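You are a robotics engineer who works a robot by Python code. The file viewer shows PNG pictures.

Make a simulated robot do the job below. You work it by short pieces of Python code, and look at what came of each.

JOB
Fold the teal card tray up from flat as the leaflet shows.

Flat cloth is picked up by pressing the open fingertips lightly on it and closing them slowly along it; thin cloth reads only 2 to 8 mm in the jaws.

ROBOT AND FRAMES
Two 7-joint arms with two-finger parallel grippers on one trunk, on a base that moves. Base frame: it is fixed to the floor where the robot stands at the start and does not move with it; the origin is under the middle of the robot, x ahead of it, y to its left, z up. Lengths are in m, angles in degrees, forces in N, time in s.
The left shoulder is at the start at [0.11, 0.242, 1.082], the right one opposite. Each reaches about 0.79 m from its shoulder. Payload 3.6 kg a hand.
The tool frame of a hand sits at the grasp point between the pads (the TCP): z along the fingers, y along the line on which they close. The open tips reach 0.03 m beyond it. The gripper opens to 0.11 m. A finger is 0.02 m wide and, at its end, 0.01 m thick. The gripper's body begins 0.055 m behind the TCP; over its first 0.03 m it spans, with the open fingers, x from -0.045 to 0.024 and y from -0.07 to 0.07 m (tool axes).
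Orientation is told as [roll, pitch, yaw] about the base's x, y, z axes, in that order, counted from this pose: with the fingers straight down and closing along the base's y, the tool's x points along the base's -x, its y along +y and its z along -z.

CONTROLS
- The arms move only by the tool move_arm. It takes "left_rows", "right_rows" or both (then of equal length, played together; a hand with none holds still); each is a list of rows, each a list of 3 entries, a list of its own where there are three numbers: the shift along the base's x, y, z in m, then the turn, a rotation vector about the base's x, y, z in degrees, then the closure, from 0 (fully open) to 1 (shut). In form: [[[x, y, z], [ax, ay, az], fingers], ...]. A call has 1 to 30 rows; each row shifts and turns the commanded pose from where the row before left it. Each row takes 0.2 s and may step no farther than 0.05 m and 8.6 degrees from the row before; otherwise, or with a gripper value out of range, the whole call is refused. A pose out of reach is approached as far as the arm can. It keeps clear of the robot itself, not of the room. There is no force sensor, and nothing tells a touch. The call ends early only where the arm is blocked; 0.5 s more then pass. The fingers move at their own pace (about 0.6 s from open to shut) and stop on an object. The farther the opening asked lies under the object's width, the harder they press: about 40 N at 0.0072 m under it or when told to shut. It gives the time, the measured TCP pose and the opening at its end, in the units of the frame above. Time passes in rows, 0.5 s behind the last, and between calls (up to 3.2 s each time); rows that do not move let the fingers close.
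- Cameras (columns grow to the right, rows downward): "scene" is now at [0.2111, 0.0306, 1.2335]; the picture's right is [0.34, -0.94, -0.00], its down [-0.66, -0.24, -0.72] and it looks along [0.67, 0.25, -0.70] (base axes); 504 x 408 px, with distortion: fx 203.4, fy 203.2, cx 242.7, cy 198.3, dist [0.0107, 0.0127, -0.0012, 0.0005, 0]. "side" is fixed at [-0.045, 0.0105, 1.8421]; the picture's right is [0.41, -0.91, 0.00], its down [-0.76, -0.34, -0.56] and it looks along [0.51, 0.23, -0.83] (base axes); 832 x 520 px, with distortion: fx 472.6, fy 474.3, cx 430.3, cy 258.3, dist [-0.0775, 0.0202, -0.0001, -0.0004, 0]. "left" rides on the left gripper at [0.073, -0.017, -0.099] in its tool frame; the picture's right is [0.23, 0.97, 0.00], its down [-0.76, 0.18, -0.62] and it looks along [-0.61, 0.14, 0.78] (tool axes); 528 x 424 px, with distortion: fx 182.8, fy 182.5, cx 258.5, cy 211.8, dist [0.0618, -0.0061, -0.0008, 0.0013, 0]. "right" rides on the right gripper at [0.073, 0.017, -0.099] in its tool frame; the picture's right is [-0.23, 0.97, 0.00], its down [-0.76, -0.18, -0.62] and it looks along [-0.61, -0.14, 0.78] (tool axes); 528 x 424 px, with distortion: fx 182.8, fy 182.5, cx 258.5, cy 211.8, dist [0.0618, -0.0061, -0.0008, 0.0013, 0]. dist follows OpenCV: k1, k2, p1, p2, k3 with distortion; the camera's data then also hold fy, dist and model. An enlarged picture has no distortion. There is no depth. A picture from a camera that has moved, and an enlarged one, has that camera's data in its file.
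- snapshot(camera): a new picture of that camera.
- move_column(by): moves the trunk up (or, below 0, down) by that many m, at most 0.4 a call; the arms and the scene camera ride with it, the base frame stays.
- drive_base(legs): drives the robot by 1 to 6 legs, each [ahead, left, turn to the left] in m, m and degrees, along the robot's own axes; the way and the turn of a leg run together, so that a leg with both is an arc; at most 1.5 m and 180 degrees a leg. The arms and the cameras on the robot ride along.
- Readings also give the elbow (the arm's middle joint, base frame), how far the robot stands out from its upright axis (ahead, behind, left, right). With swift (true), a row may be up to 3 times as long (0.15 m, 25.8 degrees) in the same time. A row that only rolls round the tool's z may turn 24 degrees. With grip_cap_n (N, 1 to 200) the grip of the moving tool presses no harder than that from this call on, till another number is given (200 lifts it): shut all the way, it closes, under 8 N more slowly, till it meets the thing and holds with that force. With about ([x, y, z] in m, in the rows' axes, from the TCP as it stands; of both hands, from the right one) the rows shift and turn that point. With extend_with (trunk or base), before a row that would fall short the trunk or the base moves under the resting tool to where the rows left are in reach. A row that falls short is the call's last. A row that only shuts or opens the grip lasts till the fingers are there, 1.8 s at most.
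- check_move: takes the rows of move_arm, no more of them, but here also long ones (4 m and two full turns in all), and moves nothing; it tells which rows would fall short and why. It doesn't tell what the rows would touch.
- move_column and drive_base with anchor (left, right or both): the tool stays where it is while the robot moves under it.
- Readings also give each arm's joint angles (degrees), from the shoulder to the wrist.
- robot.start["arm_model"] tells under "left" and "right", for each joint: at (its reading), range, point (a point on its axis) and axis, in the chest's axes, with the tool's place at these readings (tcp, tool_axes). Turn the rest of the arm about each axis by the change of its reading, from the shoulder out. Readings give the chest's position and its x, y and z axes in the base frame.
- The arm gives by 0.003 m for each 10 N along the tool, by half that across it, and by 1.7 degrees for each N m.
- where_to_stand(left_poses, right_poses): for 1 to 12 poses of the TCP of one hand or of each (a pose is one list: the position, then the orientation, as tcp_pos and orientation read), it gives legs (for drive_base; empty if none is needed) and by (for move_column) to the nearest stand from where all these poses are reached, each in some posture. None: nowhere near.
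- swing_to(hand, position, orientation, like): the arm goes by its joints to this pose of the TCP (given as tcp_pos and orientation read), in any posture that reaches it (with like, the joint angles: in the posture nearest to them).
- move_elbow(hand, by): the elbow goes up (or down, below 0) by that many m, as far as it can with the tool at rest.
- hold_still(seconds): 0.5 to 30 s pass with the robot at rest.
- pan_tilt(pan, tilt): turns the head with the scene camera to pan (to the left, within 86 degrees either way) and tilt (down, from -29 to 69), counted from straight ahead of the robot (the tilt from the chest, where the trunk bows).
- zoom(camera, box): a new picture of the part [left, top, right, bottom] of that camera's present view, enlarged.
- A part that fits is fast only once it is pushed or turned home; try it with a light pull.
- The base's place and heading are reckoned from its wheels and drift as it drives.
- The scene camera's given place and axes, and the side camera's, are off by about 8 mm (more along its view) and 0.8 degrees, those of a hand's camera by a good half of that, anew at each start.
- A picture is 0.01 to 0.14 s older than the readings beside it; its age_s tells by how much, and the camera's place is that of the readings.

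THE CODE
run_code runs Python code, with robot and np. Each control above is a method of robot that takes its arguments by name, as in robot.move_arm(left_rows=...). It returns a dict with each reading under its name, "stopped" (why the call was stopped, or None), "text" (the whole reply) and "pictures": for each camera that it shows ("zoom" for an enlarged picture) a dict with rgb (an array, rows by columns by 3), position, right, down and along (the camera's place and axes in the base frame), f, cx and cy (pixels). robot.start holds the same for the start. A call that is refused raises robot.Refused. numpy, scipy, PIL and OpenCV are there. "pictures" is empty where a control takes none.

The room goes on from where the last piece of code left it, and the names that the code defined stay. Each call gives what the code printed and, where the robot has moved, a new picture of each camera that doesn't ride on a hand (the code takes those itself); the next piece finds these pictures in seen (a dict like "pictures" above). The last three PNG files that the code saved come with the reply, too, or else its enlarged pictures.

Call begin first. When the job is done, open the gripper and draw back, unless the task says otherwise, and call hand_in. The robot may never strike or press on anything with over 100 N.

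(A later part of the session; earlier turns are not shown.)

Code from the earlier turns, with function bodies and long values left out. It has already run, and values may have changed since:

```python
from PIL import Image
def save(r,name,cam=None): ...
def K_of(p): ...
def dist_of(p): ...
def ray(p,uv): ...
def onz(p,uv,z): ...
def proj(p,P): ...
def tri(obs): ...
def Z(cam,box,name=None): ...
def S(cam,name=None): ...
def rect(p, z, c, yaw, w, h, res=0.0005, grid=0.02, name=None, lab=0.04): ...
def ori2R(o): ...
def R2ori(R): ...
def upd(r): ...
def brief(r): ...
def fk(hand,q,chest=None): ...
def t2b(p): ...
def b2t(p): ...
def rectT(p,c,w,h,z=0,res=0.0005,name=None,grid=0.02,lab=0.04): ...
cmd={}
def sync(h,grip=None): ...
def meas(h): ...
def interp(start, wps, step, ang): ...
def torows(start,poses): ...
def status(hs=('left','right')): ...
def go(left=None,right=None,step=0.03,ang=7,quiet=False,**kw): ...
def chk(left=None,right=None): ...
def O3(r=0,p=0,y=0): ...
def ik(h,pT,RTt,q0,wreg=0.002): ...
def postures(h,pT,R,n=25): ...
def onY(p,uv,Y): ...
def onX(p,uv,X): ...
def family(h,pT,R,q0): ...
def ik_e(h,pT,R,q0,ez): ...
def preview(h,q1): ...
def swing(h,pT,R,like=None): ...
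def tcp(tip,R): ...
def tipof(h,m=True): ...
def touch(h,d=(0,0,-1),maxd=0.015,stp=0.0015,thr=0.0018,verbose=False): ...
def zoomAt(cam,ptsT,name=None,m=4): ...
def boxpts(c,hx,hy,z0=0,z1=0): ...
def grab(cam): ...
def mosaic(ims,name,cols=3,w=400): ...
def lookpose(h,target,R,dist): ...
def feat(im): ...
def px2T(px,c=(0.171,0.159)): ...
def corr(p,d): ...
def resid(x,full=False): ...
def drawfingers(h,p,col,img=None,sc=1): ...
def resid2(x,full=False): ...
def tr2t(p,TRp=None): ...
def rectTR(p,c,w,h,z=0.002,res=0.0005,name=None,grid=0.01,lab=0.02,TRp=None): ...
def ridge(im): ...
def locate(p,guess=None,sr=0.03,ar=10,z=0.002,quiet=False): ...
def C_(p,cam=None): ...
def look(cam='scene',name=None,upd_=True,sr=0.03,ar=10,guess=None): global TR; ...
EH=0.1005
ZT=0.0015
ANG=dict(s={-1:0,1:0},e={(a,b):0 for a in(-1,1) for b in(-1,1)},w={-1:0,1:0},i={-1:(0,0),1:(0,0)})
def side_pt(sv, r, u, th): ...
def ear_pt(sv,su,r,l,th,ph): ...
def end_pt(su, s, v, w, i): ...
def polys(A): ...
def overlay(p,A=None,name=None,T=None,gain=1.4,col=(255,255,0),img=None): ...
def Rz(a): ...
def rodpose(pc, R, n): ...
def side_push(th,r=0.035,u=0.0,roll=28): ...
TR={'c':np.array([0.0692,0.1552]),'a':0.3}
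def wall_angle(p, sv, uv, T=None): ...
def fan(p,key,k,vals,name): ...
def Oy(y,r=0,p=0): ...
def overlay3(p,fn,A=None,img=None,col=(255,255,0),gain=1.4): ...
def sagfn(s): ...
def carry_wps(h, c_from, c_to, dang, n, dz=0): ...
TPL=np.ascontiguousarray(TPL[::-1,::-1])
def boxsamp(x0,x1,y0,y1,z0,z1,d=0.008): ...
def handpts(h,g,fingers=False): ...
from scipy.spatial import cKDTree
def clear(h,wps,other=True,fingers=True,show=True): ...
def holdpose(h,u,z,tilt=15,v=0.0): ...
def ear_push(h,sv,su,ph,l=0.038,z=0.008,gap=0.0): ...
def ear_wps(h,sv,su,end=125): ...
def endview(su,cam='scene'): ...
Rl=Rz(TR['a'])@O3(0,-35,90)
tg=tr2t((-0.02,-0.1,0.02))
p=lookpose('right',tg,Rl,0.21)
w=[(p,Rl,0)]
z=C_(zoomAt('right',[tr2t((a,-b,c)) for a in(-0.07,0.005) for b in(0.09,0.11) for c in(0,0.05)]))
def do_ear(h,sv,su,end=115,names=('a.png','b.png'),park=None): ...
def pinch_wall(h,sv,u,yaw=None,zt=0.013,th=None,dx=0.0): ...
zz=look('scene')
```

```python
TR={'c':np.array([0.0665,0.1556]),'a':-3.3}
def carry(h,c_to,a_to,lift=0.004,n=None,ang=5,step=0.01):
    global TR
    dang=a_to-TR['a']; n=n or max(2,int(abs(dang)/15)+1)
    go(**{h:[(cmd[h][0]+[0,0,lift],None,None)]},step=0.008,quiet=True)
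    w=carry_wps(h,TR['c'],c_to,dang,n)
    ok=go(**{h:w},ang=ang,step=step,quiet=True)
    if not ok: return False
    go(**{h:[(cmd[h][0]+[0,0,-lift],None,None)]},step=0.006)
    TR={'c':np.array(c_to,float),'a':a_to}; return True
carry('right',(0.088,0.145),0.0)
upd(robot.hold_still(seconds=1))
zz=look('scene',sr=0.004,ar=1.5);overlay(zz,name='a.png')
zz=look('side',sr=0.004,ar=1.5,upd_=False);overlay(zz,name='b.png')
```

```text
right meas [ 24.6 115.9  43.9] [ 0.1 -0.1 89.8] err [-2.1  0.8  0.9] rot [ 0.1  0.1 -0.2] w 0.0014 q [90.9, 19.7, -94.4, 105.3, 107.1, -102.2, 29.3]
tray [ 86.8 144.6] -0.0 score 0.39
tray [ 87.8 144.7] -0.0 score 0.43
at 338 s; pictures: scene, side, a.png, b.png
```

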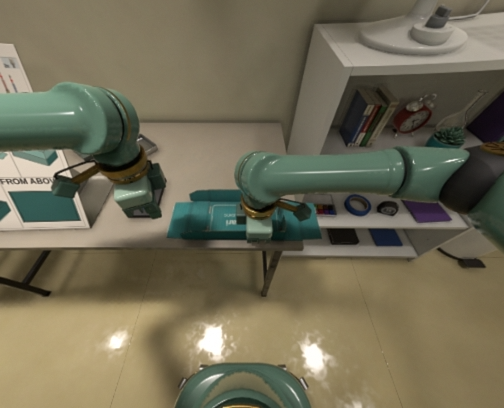

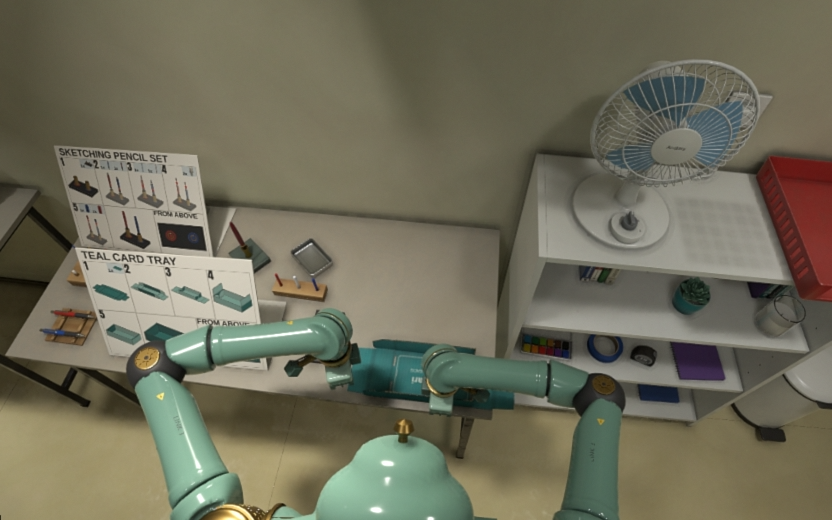

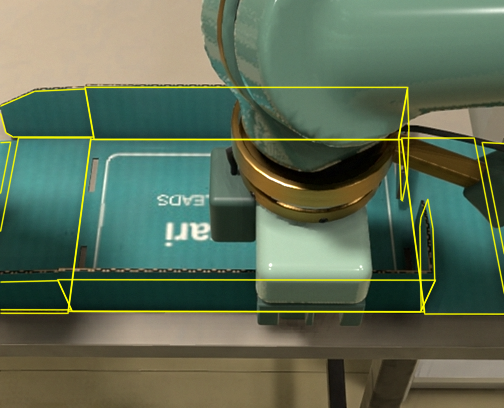

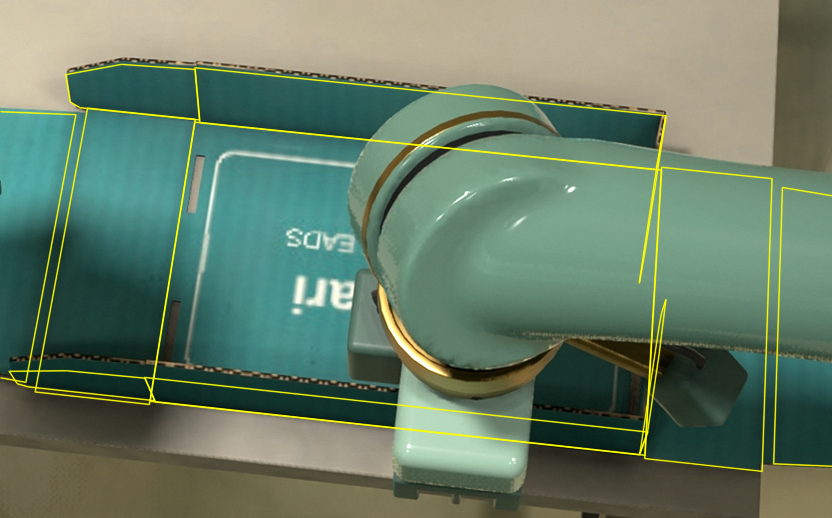

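```python
ANG['s']={-1:90,1:83}
_look=look
def look(cam='scene',name=None,upd_=True,sr=0.004,ar=1.5,guess=None): return _look(cam,name,upd_,sr,ar,guess)
do_ear('left',-1,1,end=114,park=(0.03,0.33,0.14))
```

```text
left clear mm {'shelf': 261, 'holder': 92, 'posts': 71, 'leaflet': 130, 'table': 8, 'other': 27}
left meas [ 64.9 238.7  37.1] [   0.     0.1 -112. ] err [-0.6  0.9 -0.9] rot [ 0.1 -0.   0. ] w 0.0 q [93.3, 26.8, -96.9, 101.8, 106.7, -96.5, -6.4]
tray [ 85.8 145.1] -0.0 score 0.4
at 354 s; pictures: scene, side, a.png, b.png
```

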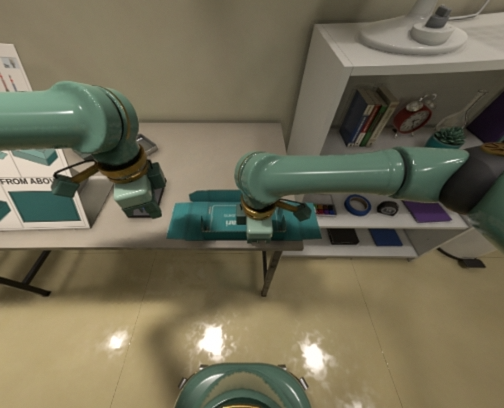

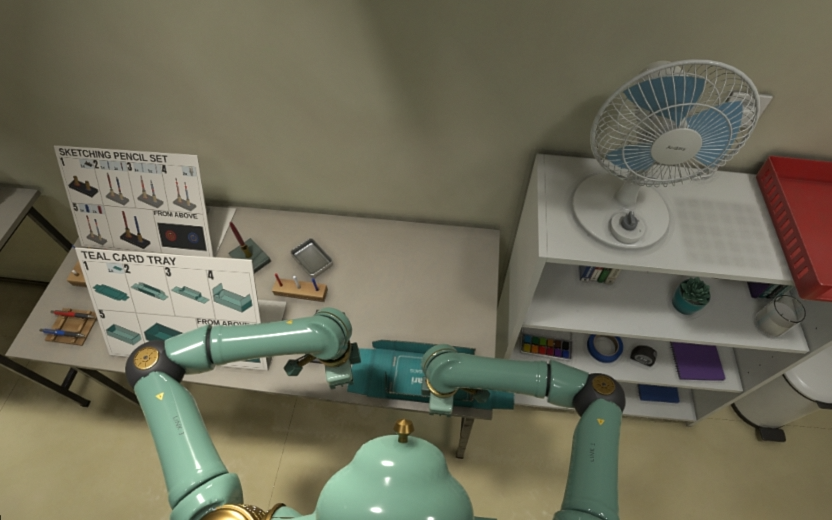

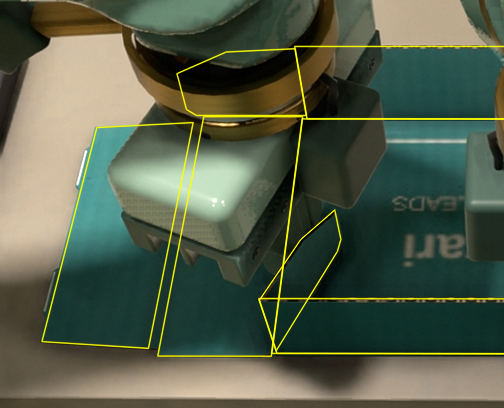

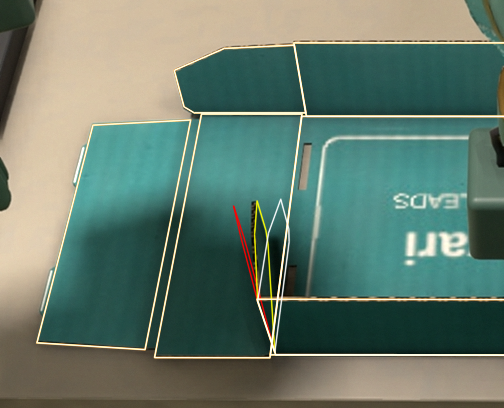

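```python
def nudge_ear(h,sv,su,end,start=60):
    p,R,g=ear_push(h,sv,su,start)
    go(**{h:[(p+[0,0,0.07],R,1),(p,R,1)]},step=0.02,quiet=True)
    go(**{h:[ear_push(h,sv,su,t) for t in list(range(start,end,10))+[end]]},step=0.005,quiet=True)
    upd(robot.hold_still(seconds=0.5))
    back=[ear_push(h,sv,su,t) for t in range(end-10,start-1,-10)]
    go(**{h:back+[(back[-1][0]+[0,0,0.07],None,1)]},step=0.01,quiet=True)
nudge_ear('left',-1,1,121)
do_ear('left',1,1,end=119,park=(0.03,0.33,0.14))
```

```text
left clear mm {'shelf': 259, 'holder': 92, 'posts': 40, 'leaflet': 154, 'table': 8, 'other': 18}
left meas [108.  234.5  37.7] [  0.   0. -61.] err [ 0.  -0.1 -0.3] rot [0. 0. 0.] w 0.0 q [95.4, 22.7, -98.0, 90.4, 109.5, -94.1, 35.9]
tray [ 85.8 145.2] -0.0 score 0.4
at 383 s; pictures: scene, side, a.png, b.png
```

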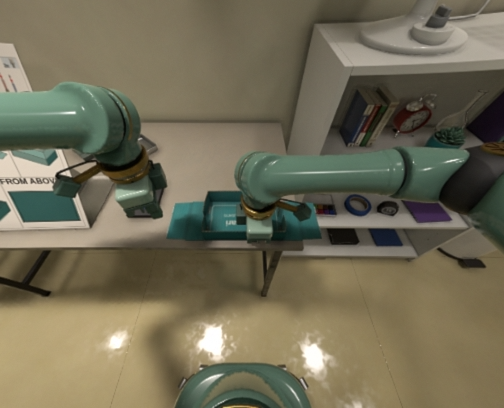

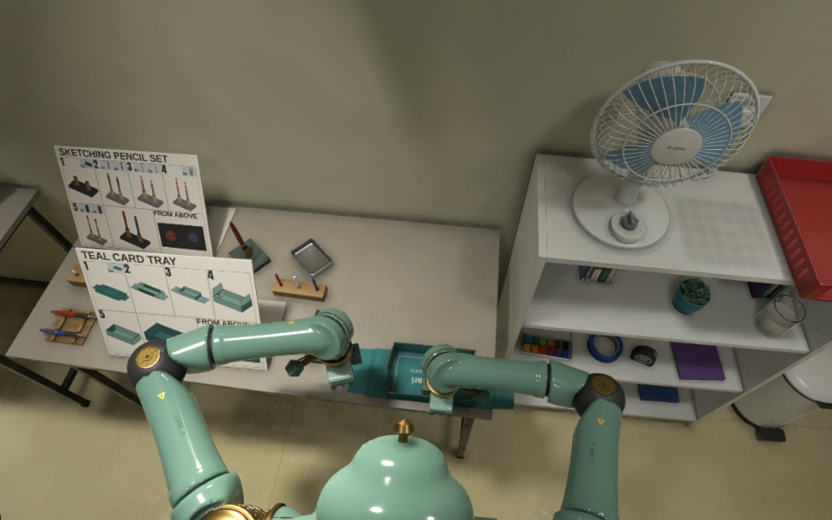

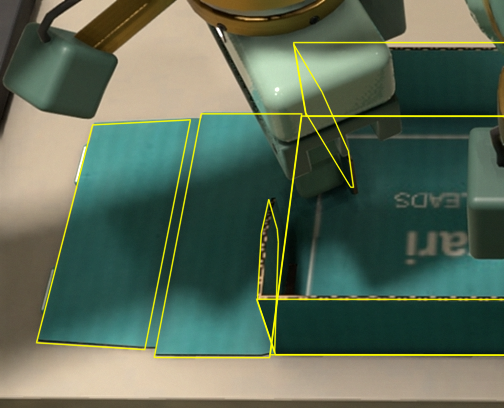

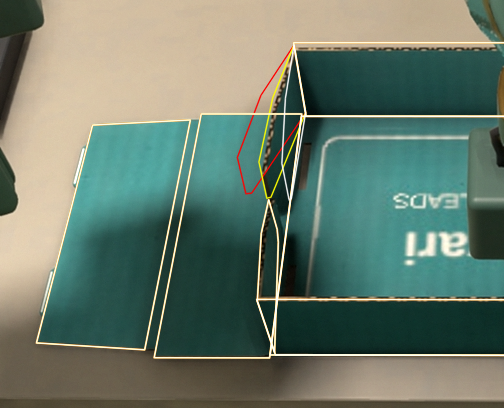

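```python
ANG['s']={-1:88,1:87};ANG['e'].update({(-1,1):87,(1,1):83})
go(right=[(None,None,0.8,3)],quiet=True)
go(right=[(cmd['right'][0]+[0,0,0.065],None,0.8),((0.03,-0.07,0.12),O3(0,0,90),1)],step=0.02)
def hold_floor(h='left',u=0.02,tilt=18,press=0.0035):
    ph,Rh=holdpose(h,u,0.011,tilt)
    w=[(holdpose(h,u,0.085,tilt)[0],Rh,0.35),(ph,Rh,0.35)]
    clear(h,w)
    if not go(**{h:w},step=0.02,quiet=True): return
    touch(h,stp=0.001)
    go(**{h:[(cmd[h][0]+[0,0,-press],None,None)]})
upd(robot.hold_still(seconds=1))
zz=look('scene',sr=0.008,ar=3);overlay(zz,name='a.png')
hold_floor()
def end_push(th,v=0.0):
    Rp=Rz(TR['a'])@O3(0,-45,90); t=np.radians(th)
    hinge=np.array([v,-EH,ZT]); d=np.array([0,-np.cos(t),np.sin(t)]); n=np.array([0,np.sin(t),np.cos(t)])
    if th<45: pc=hinge+0.0965*d+0.018*np.array([0,0.707,-0.707])
    else: pc=hinge+np.interp(th,[45,50,72],[0.0785,0.0785,0.037])*d
    pc=pc-0.001*n
    return tcp(tr2t(pc)+0.01*Rp[:,0],Rp),Rp,1
p0,Rp,_=end_push(0)
pre=[(p0+[0,-0.04,0.05],Rp,1),(p0+[0,-0.03,-0.012],Rp,1),(p0+[0,0,-0.012],Rp,1)]
arc=[end_push(t) for t in list(range(0,91,5))]
clear('right',pre+arc);chk(right=pre+arc[::2])
```

```text
right meas [ 28.8 -69.6 120.8] [ 0.   0.2 90.1] err [-1.2  0.4  0.8] rot [-0.2 -0.   0.1] w 0.0002 q [97.5, 54.0, -87.5, 122.2, 119.7, -108.9, 13.5]
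tray [ 86.  145.1] 0.2 score 0.81
left clear mm {'shelf': 226, 'holder': 115, 'posts': 102, 'leaflet': 138, 'table': 8, 'other': 169}
touch left tip [ 85.9 163.8   6.7] press mm 3.5
left meas [ 85.8 173.1  35. ] [  0.3 -18.  -89.9] err [-0.1 -1.3  6. ] rot [ 0.  -0.3 -0. ] w 0.072 q [86.1, 24.2, -89.0, 94.8, 101.6, -80.3, 2.5]
right clear mm {'shelf': 83, 'holder': 347, 'posts': 366, 'leaflet': 506, 'table': 23, 'other': 120}
every row is in reach
at 396 s; pictures: scene, side, a.png
```

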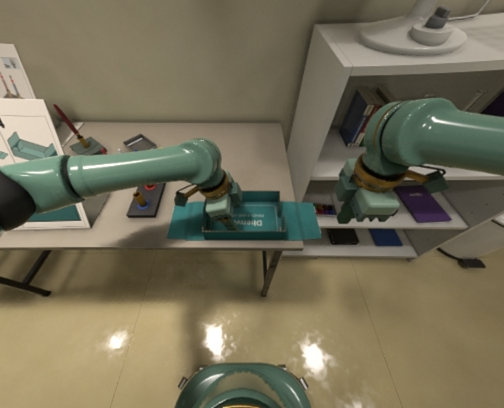

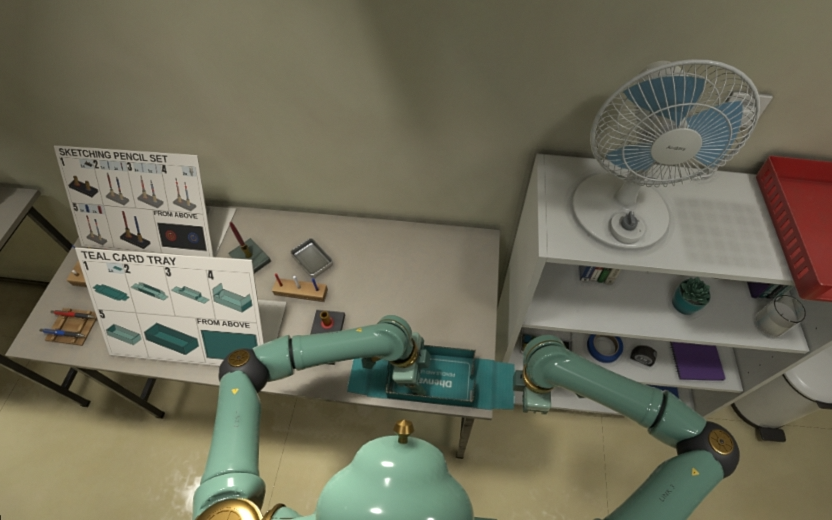

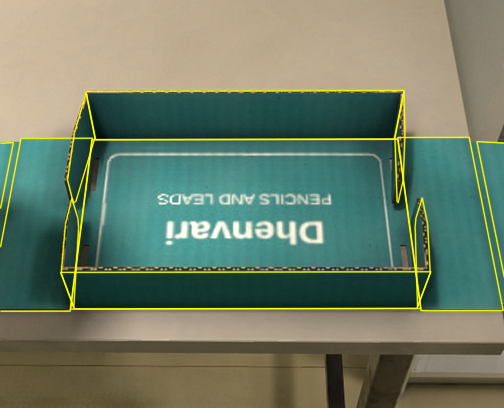

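```python
def endview(su,cam='scene'):
    return C_(zoomAt(cam,[tr2t((a,su*b,c)) for a in(-0.07,0.07) for b in(0.04,0.17) for c in(0,0.10)]))
ok=go(right=pre,step=0.02,ang=5)
go(right=[end_push(t) for t in range(0,61,5)],step=0.007)
upd(robot.hold_still(seconds=0.7))
ANG['w'][-1]=60
look('scene')
overlay(endview(-1),name='a.png'); overlay(endview(-1,'side'),name='b.png');
```

```text
right meas [ 85.7 -66.6  -8. ] [ -0.4 -44.9  90.5] err [-1.   0.8  2.1] rot [-0.1 -0.3  0. ] w 0.0002 q [62.8, 55.7, -71.0, 90.6, 129.6, -63.9, -59.1]
right meas [ 85.8 -13.9  68.1] [ -0.4 -44.9  90.5] err [-0.8  0.5  1.3] rot [-0.1 -0.3  0. ] w 0.0002 q [70.9, 54.8, -70.9, 101.8, 124.6, -65.6, -40.5]
tray [ 85.9 145.1] 0.2 score 0.59
at 405 s; pictures: scene, side, a.png, b.png
```

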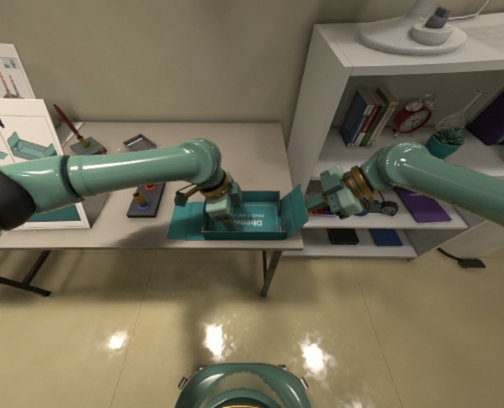

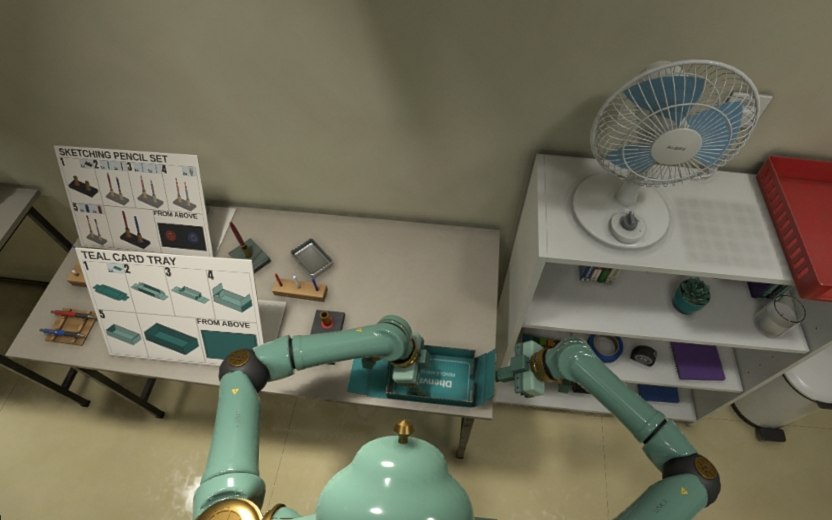

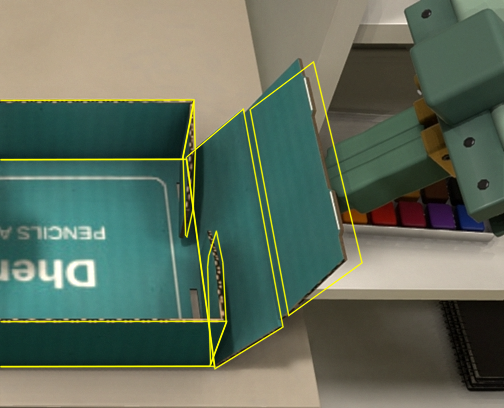

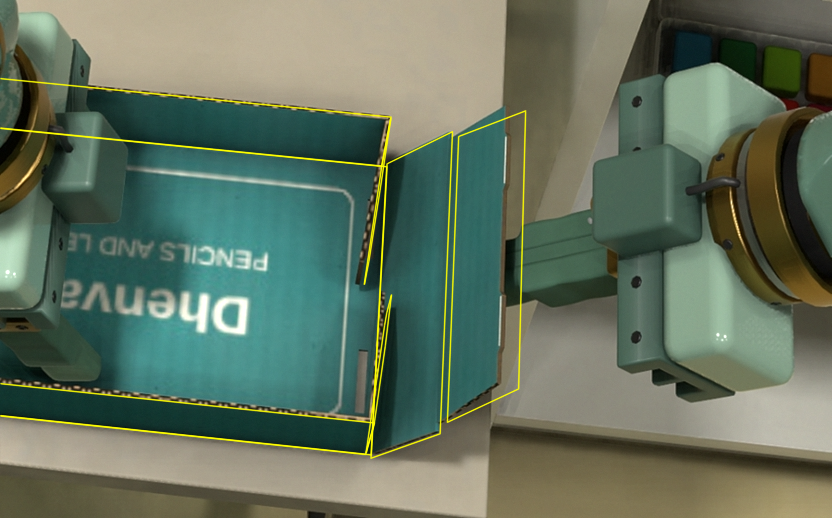

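```python
go(right=[end_push(t) for t in list(range(63,91,3))+[92]],step=0.005)
upd(robot.hold_still(seconds=1))
ANG['w'][-1]=90
look('scene')
overlay(endview(-1),name='a.png'); overlay(endview(-1,'side'),name='b.png')
pe=cmd['right'][0].copy()
go(right=[(pe+[0,-0.02,0],None,1),(pe+[0,-0.075,0.0],None,1)],step=0.008)
upd(robot.hold_still(seconds=1.5))
look('scene')
fan(endview(-1),'w',-1,(45,55,65),'c.png')
```

```text
right meas [84.6 17.  54.6] [ -0.1 -45.1  90.3] err [-1.7  0.4  1.9] rot [ 0.1 -0.1  0. ] w 0.0002 q [70.2, 50.6, -72.1, 101.5, 119.8, -63.0, -37.6]
tray [ 86.  145.1] 0.2 score 0.59
right meas [ 83.7 -58.   54.2] [ -0.1 -44.9  90.4] err [-2.7  0.4  1.5] rot [-0.1 -0.1  0.1] w 0.0002 q [68.2, 59.0, -69.6, 98.6, 130.4, -67.7, -48.9]
tray [ 86.  145.1] 0.2 score 0.59
at 414 s; pictures: scene, side, a.png, b.png, c.png
```

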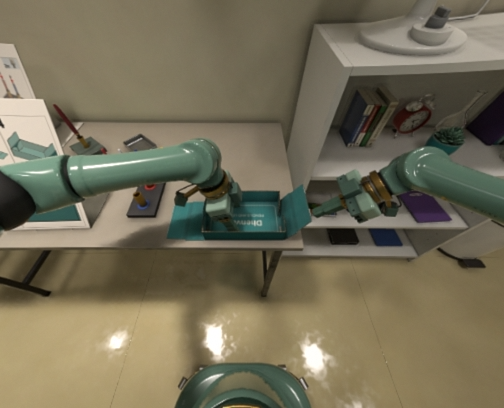

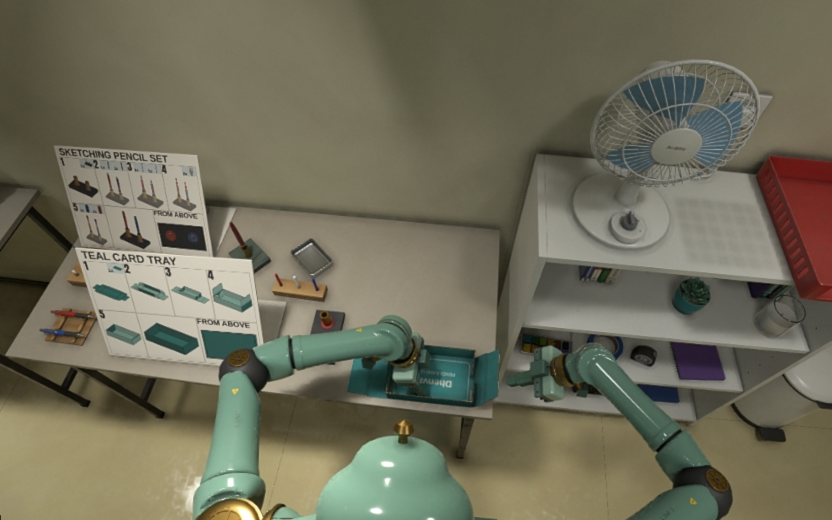

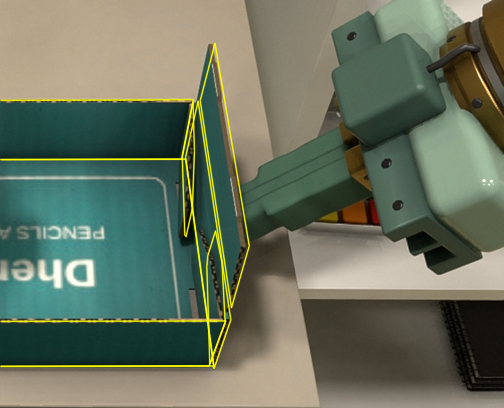

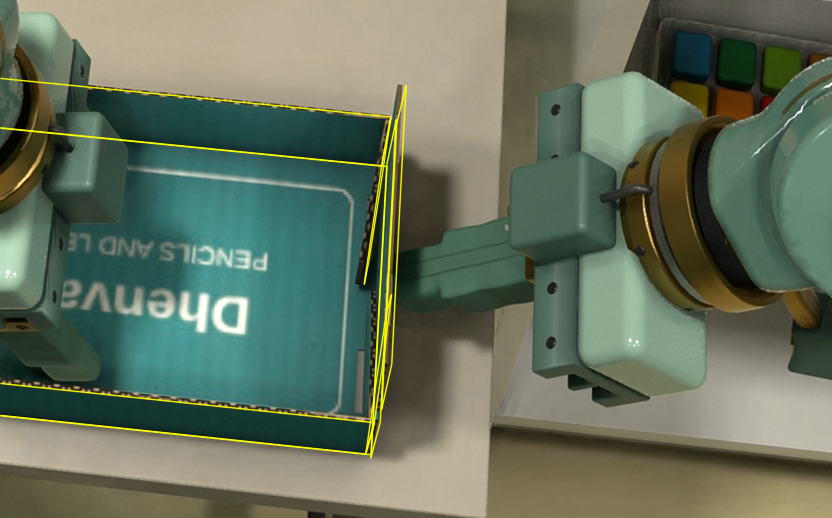

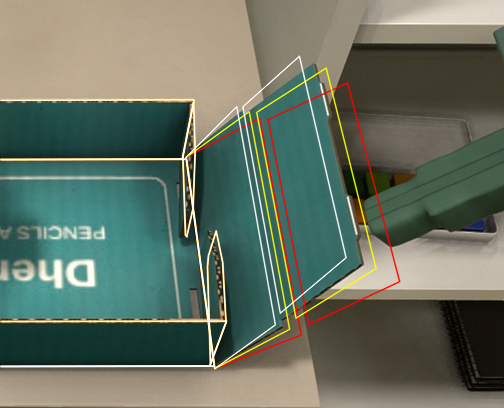

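```python
ANG['w'][-1]=58;ANG['e'][(1,-1)]=97
go(right=[(cmd['right'][0]+[-0.02,-0.03,0.03],None,1),((-0.04,-0.14,0.12),O3(0,-15,70),1)],step=0.02,quiet=True)
go(left=[(cmd['left'][0]+[0,0.012,0.075],None,None)],step=0.02,quiet=True)
look('scene')
pinch_wall('left',-1,0.0,dx=-0.0015)
def flip():
    global TPL,ANG
    TPL=np.ascontiguousarray(TPL[::-1,::-1])
    ANG={'s':{k:ANG['s'][-k] for k in(-1,1)},'e':{(a,b):ANG['e'][(-a,-b)] for a in(-1,1) for b in(-1,1)},'w':{k:ANG['w'][-k] for k in(-1,1)},'i':{k:ANG['i'][-k] for k in(-1,1)}}
w=carry_wps('left',TR['c'],(0.083,0.145),-180-TR['a'],12)
w=[(cmd['left'][0]+[0,0,0.035],None,None)]+[(p+[0,0,0.035],R,g) for p,R,g in w]+[w[-1]]
clear('left',w);chk(left=w)
```

```text
tray [ 85.7 145.4] 0.2 score 0.78
left clear mm {'shelf': 221, 'holder': 174, 'posts': 138, 'leaflet': 240, 'table': 13, 'other': 206}
left meas [ 22.4 143.8  42.8] [ -0.1   0.2 -90. ] err [-0.2 -1.4 -0.2] rot [ 0.2  0.1 -0.2] w 0.0008 q [97.0, 11.2, -101.5, 99.8, 108.6, -94.1, 28.2]
left clear mm {'shelf': 100, 'holder': 161, 'posts': 139, 'leaflet': 258, 'table': 13, 'other': 206}
every row is in reach
at 423 s; pictures: scene, side, 499_zoom.png
```

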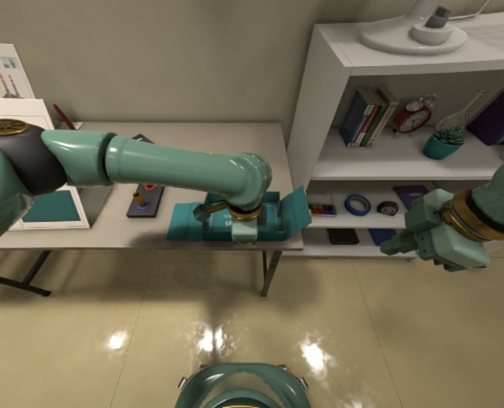

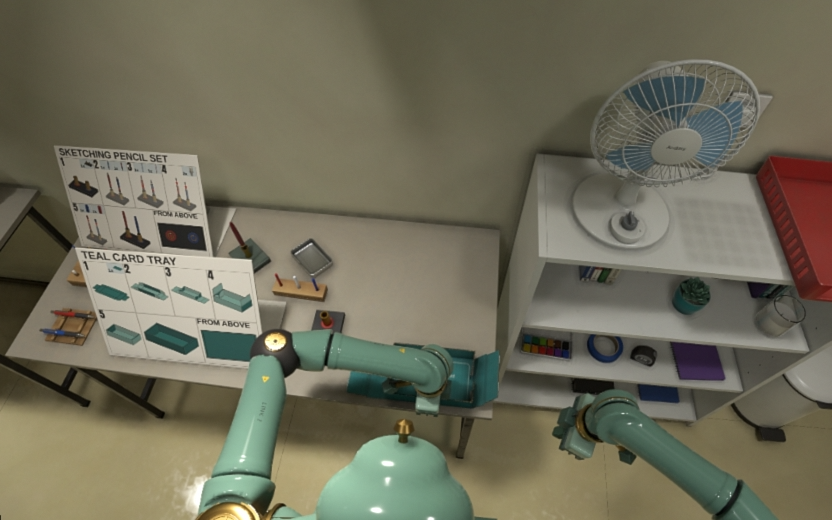

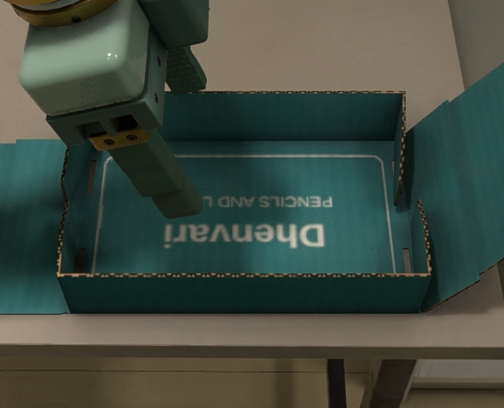

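```python
def turn_go(w):
    global TR
    go(left=w[:1],step=0.008,quiet=True)
    ok=go(left=w[1:-1],ang=5)
    if not ok: return False
    upd(robot.hold_still(seconds=0.7))
    go(left=[(w[-1][0]+[0,0,0.0005],None,None)],step=0.006)
    go(left=[(None,None,0.8,3)],quiet=True)
    go(left=[(cmd['left'][0]+[0.0,0,0.11],None,0.8)],step=0.015,quiet=True)
    go(left=[((0.10,0.17,0.16),O3(0,0,-180),0.6),((0.07,0.26,0.17),O3(0,0,-90),0.35)],ang=8)
    flip(); TR={'c':np.array([0.083,0.145]),'a':0}
    return True
turn_go(w)
upd(robot.hold_still(seconds=1))
zz=look('scene',sr=0.008,ar=3);overlay(zz,name='a.png');
```

```text
left meas [147.4 145.4  77.5] [ 0.2  0.1 89.9] err [ 1.4  0.4 -0.5] rot [-0.1  0.2 -0.1] w 0.0013 q [85.2, 3.4, -73.2, 69.0, 107.0, -119.5, -168.7]
left meas [146.3 144.2  43.2] [ 0.2  0.1 90. ] err [ 0.3 -0.8 -0.3] rot [-0.1  0.2 -0. ] w 0.0013 q [81.5, 2.6, -73.4, 66.6, 101.2, -115.3, -172.6]
left meas [ 70.8 259.1 169.6] [  0.   -0.1 -89.9] err [ 0.8 -0.9 -0.4] rot [-0.1 -0.   0.1] w 0.0713 q [121.2, 29.6, -107.0, 106.5, 129.2, -92.9, 10.9]
tray [ 85.5 142.2] -0.2 score 0.85
at 447 s; pictures: scene, side, a.png
```

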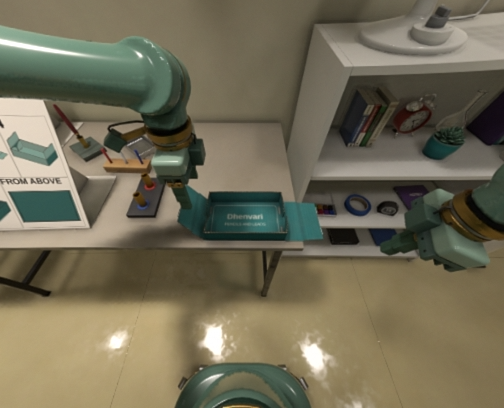

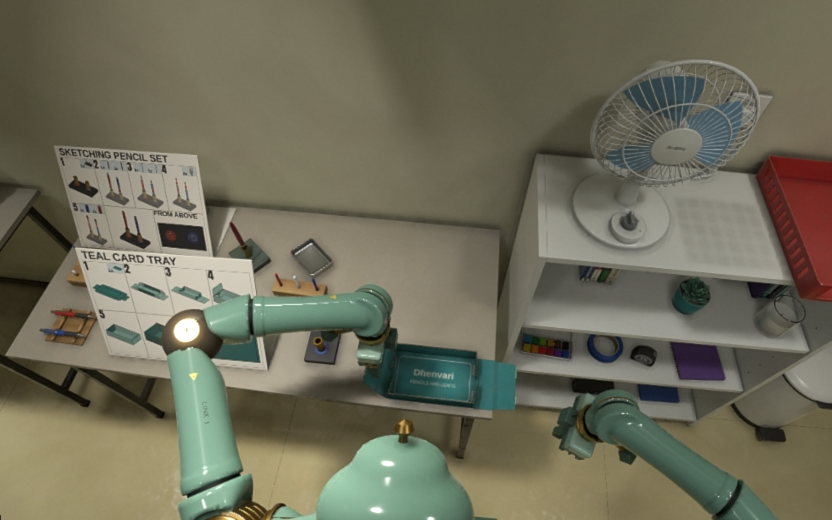

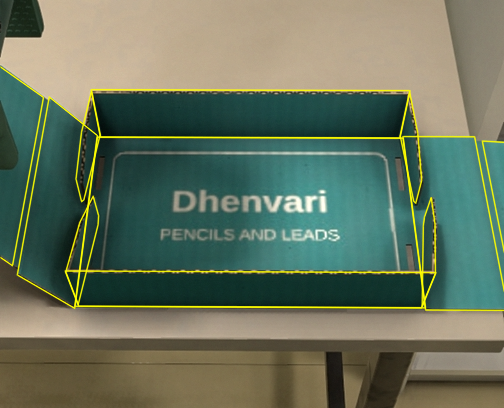

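```python
def traypts(A=None):
    out=[]
    for poly in polys(A or ANG):
        poly=np.array(poly,float); c=poly.mean(0)
        for i in range(len(poly)):
            a,b=poly[i],poly[(i+1)%len(poly)]
            for s in np.linspace(0,1,max(2,int(np.linalg.norm(b-a)/0.005))):
                for k in(0,0.25,0.5,0.75): out.append(tr2t((a+(b-a)*s)*(1-k)+c*k))
    return np.array(out)
def cleartray(h,wps,A=None):
    T=cKDTree(traypts(A)); return round(1000*min(T.query(p+handpts(h,g)@R.T)[0].min() for p,R,g in interp(cmd[h],wps,0.02,10)))
ph,Rh=holdpose('left',0.04,0.003,2)
print(cleartray('left',[(ph+[0,0,0.11],Rh,0.35),(ph,Rh,0.35)]))
go(left=[(ph+[0,0,0.11],Rh,0.35)],quiet=True)
hold_floor(u=0.04,tilt=2)
p0,Rp,_=end_push(0)
pre=[(p0+[0,-0.04,0.05],Rp,1),(p0+[0,-0.03,-0.012],Rp,1),(p0+[0,0,-0.012],Rp,1)]
clear('right',pre)
ok=go(right=pre,step=0.02,ang=5)
if ok:
    go(right=[end_push(t) for t in range(0,61,5)],step=0.007)
    upd(robot.hold_still(seconds=0.7))
    ANG['w'][-1]=60
    look('scene')
    overlay(endview(-1),name='a.png'); overlay(endview(-1,'side'),name='b.png');
```

```text
31
left clear mm {'shelf': 221, 'holder': 146, 'posts': 125, 'leaflet': 257, 'table': 11, 'other': 264}
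touch left tip [ 86.6 181.9   2.4] press mm 1.9
left meas [ 86.4 182.4  33.1] [  0.1  -1.9 -90.1] err [ 0.7 -0.8  4.6] rot [ 0.1 -0.1  0.1] w 0.0712 q [102.8, 14.4, -110.1, 90.1, 111.5, -80.0, 8.3]
right clear mm {'shelf': 85, 'holder': 433, 'posts': 453, 'leaflet': 593, 'table': 39, 'other': 213}
right meas [ 82.2 -68.8  -9.9] [  0.1 -44.9  90. ] err [-2.6  1.6  0.2] rot [-0.1  0.1  0.3] w 0.0002 q [63.0, 56.2, -72.1, 90.8, 130.1, -62.9, -59.9]
right meas [ 83.5 -16.   68.6] [  0.1 -44.9  89.9] err [-1.4  1.3  1.8] rot [-0.1  0.1  0.2] w 0.0002 q [71.4, 55.5, -71.9, 102.1, 125.2, -64.9, -40.9]
tray [ 85.4 142.1] -0.0 score 0.65
at 464 s; pictures: scene, side, a.png, b.png
```

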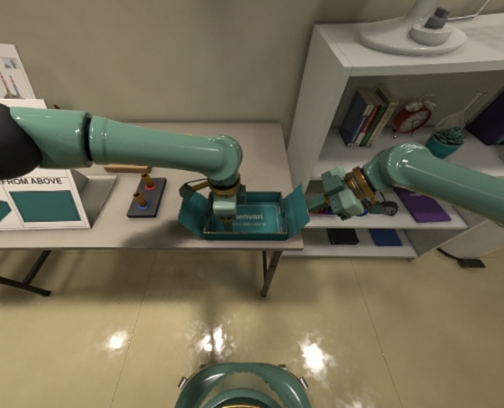

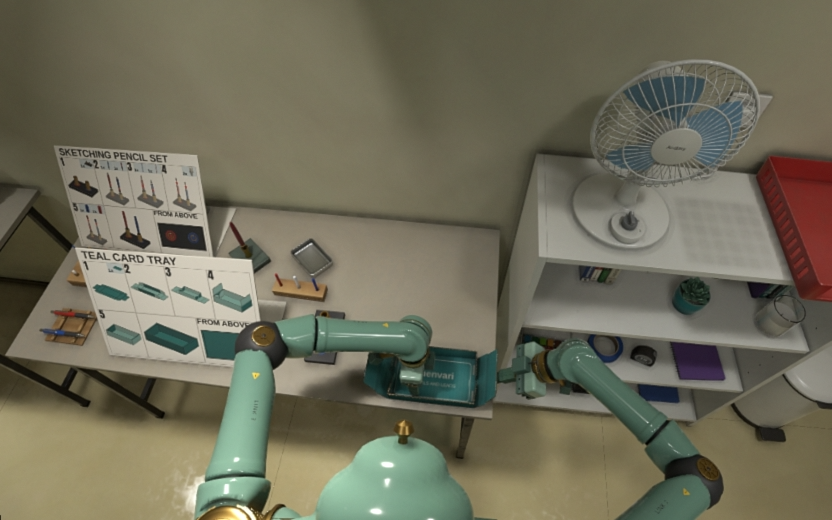

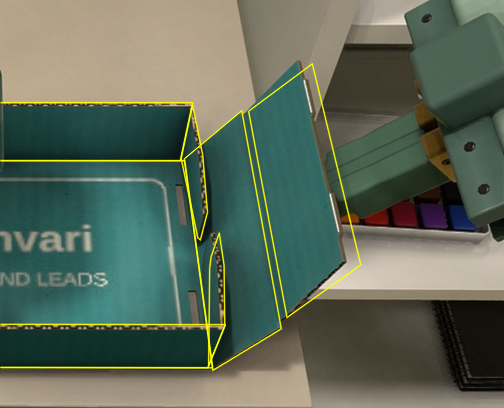

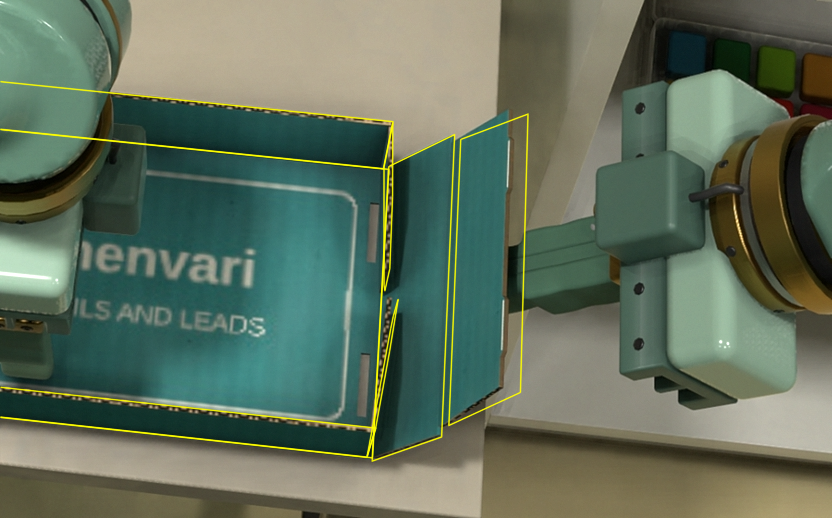

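```python
go(right=[end_push(t) for t in list(range(63,91,3))+[92]],step=0.005)
upd(robot.hold_still(seconds=1))
ANG['w'][-1]=90
look('scene')
overlay(endview(-1),name='a.png')
pe=cmd['right'][0].copy()
go(right=[(pe+[0,-0.02,0],None,1),(pe+[0,-0.085,0.0],None,1),(pe+[0,-0.12,0.03],None,1)],step=0.01)
ANG['w'][-1]=58
def roll_pose(A,beta,D,v=0.0):
    # A: inner tip corner of the upper finger in (s,z) mm
    b=np.radians(beta); e=np.array([np.sin(b),np.cos(b)]); mid=np.array(A)-e*D/2
    R=Rz(TR['a'])@O3(90-beta,0,0)
    return tcp(tr2t((v,-EH+mid[0]/1000,mid[1]/1000)),R),R,1-D/110
def roll_at(phi,w=90,r=34,sB=-1.0):
    f=np.radians(phi); a1=np.radians(min(90,phi*0.6))
    P=np.array([0,47.0])+4.5*np.array([np.sin(a1),np.cos(a1)])+r*np.array([np.sin(f),np.cos(f)])+0.75*np.array([-np.cos(f),np.sin(f)])
    k=np.radians(90-w); P=np.array([P[0]*np.cos(k)-P[1]*np.sin(k),P[0]*np.sin(k)+P[1]*np.cos(k)])+[0,1.5]
    beta=np.interp(phi,[90,165],[50,90]); b=np.radians(beta); e=np.array([np.sin(b),np.cos(b)])
    lead=np.clip((beta-(phi+w-90))/30,0,1)*8
    A=P-lead*e
    D=51.5 if phi<=90 else (A[0]-sB)/np.sin(b)
    return A,beta,D
for ph,w_ in [(0,52),(0,70),(0,90),(30,90),(60,90),(90,90),(105,90),(120,90),(135,90),(150,90),(165,90),(180,90)]:
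    A,b,D=roll_at(ph,w_); print(ph,w_,np.round(A,1),round(b),round(D,1),'B',np.round(A-D*np.array([np.sin(np.radians(b)),np.cos(np.radians(b))]),1))
st=roll_pose(*roll_at(0,50))
pre=[(st[0]+[0,-0.035,0.01],O3(0,0,0)@np.eye(3) if False else st[1],st[2]),st]
path=[roll_pose(*roll_at(0,w_)) for w_ in(60,75,90)]+[roll_pose(*roll_at(p)) for p in range(15,181,15)]
clear('right',pre+path);print(cleartray('right',pre));chk(right=pre+path)
```

```text
right meas [82.3 12.2 54. ] [  0.1 -44.8  90. ] err [-3.1 -1.4  1.3] rot [-0.2  0.1  0.1] w 0.0002 q [72.1, 51.6, -75.0, 101.8, 120.5, -61.1, -38.7]
tray [ 85.4 142.2] -0.0 score 0.65
right meas [  83.5 -106.    85.2] [  0.1 -45.1  89.8] err [-1.9  0.4  2.5] rot [ 0.1  0.1 -0.1] w 0.0002 q [70.4, 65.2, -68.0, 97.9, 138.4, -74.0, -51.3]
0 52 [-59.4  63.3] 50 51.5 B [-98.8  30.2]
0 70 [-36.1  76.4] 50 51.5 B [-75.5  43.3]
0 90 [-6.9 81.9] 50 51.5 B [-46.3  48.8]
30 90 [13.7 79.2] 50 51.5 B [-25.8  46.1]
60 90 [31.7 69.8] 50 51.5 B [-7.7 36.7]
90 90 [37.6 51.9] 50 51.5 B [-1.8 18.8]
105 90 [37.  42.5] 58 44.9 B [-1.  18.7]
120 90 [34.1 33.5] 66 38.4 B [-1.  17.9]
135 90 [29.  25.7] 74 31.2 B [-1.  17.1]
150 90 [22.1 19.4] 82 23.4 B [-1.  16.2]
165 90 [14.  15.9] 90 15.0 B [-1.  15.9]
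180 90 [ 5.3 14.5] 90 6.3 B [-1.  14.5]
right clear mm {'shelf': 81, 'holder': 285, 'posts': 292, 'leaflet': 432, 'table': 12, 'other': 20}
70
every row is in reach
at 471 s; pictures: scene, side, a.png
```

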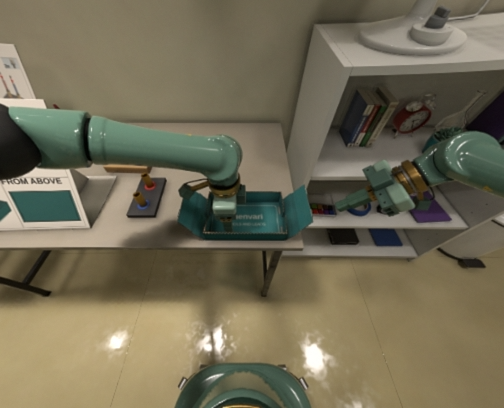

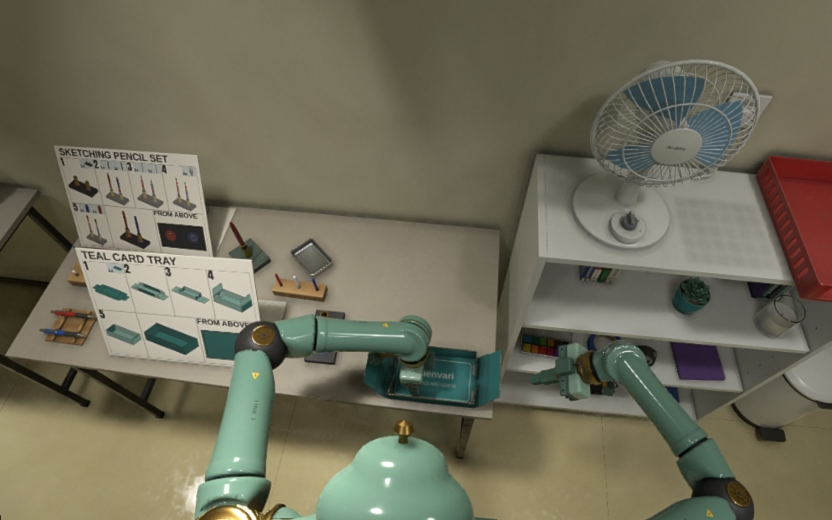

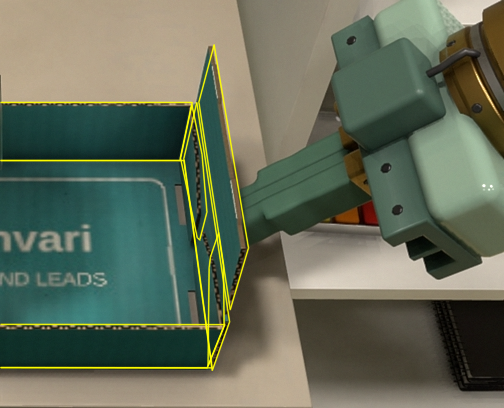

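```python
ok=go(right=pre,step=0.02,ang=6)
upd(robot.hold_still(seconds=0.7))
overlay(endview(-1),name='a.png')
if ok:
    go(right=[roll_pose(*roll_at(0,w_)) for w_ in range(55,91,5)]+[roll_pose(*roll_at(p)) for p in range(10,61,10)],step=0.006)
    upd(robot.hold_still(seconds=0.7))
    ANG['w'][-1]=90;ANG['i'][-1]=(36,24)
    look('scene')
    overlay(endview(-1),name='b.png')
    overlay(C_(zoomAt('right',[tr2t((a,-b,c)) for a in(-0.062,0.062) for b in(0.05,0.12) for c in(0,0.08)])),name='c.png')
```

```text
right meas [ 85.4 -57.4  69.8] [40.1  0.   0. ] err [0.  1.6 2. ] rot [ 0.1 -0.  -0. ] w 0.0513 q [85.6, 60.6, -88.3, 101.8, 130.4, -62.6, 44.1]
right meas [83.7 34.9 77.4] [40.2 -0.1 -0.2] err [-1.7  0.6  1.2] rot [ 0.2 -0.1 -0.2] w 0.0513 q [87.7, 49.4, -89.9, 104.9, 118.7, -56.8, 59.8]
tray [ 85.4 142.2] -0.0 score 0.55
at 483 s; pictures: scene, side, a.png, b.png, c.png
```

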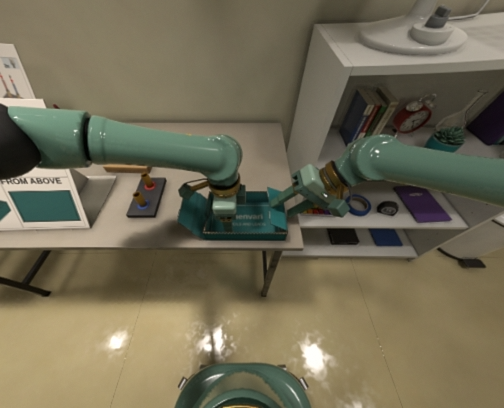

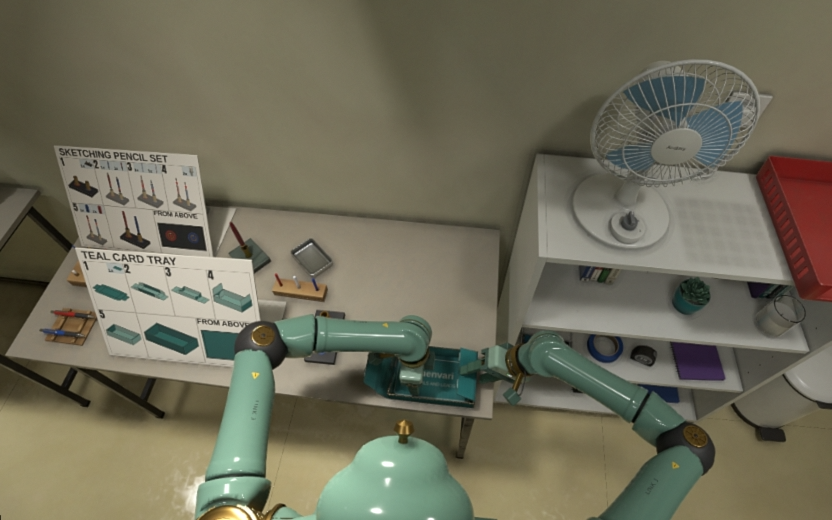

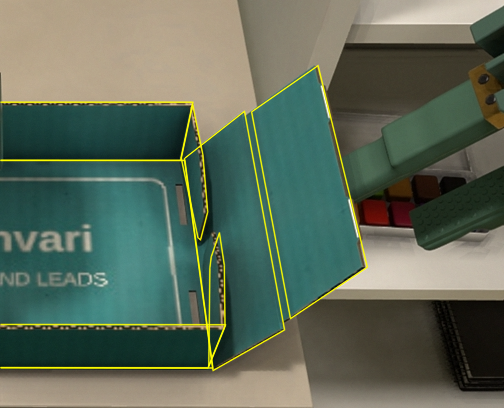

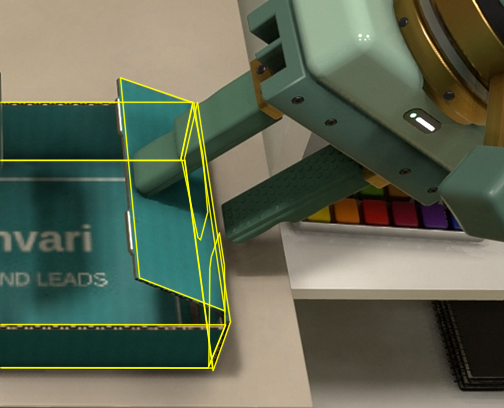

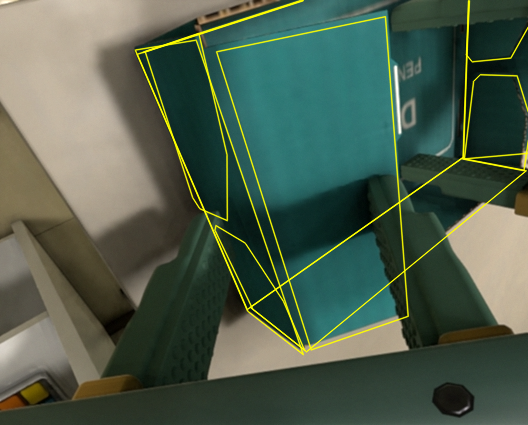

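```python
def shots(phi):
    ANG['i'][-1]=(min(90,phi*0.6),phi-min(90,phi*0.6))
    upd(robot.hold_still(seconds=0.7));status(['right'])
    a=C_(zoomAt('scene',[tr2t((a,-b,c)) for a in(-0.07,0.07) for b in(0.04,0.13) for c in(0,0.06)]))
    overlay(a,name='a.png')
    b=C_(zoomAt('right',[tr2t((a,-b,c)) for a in(-0.062,0.062) for b in(0.05,0.12) for c in(0,0.055)]))
    overlay(b,name='b.png',gain=1.8); Image.fromarray(np.clip(b['rgb']*1.8,0,255).astype(np.uint8)).save('c.png')
def roll_rows(phis):
    # grip changes once per step (by 3 mm or more), pose in two rows
    out=[];prev=cmd['right']
    for ph in phis:
        p,R,g=roll_pose(*roll_at(ph))
        mid=interp(prev,[(p,R,g,2)],1,90)
        out+=[(mid[0][0],mid[0][1],g),(p,R,g)];prev=(p,R,g)
    return out
go(right=[roll_pose(*roll_at(p)) for p in (70,80,90)],step=0.005)
go(right=roll_rows([98,106,113,121]),step=0.01)
shots(121)
```

```text
right meas [83.7 39.5 60. ] [40.3 -0.1 -0. ] err [-1.7 -0.8  1.7] rot [ 0.3 -0.1  0. ] w 0.0515 q [85.7, 48.1, -90.3, 103.6, 116.9, -55.1, 58.8]
right meas [83.3 45.1 54.7] [23.2 -0.3 -0.2] err [-2.1 -1.1  1.8] rot [-0.3 -0.3 -0.2] w 0.0382 q [96.1, 40.5, -99.9, 104.3, 108.3, -65.3, 79.5]
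right meas [83.2 44.9 54.6] [23.3 -0.3 -0.2] err [-2.2 -1.3  1.7] rot [-0.2 -0.3 -0.2] w 0.0382 q [96.1, 40.6, -99.8, 104.3, 108.3, -65.2, 79.4]
at 487 s; pictures: scene, side, a.png, b.png, c.png
```

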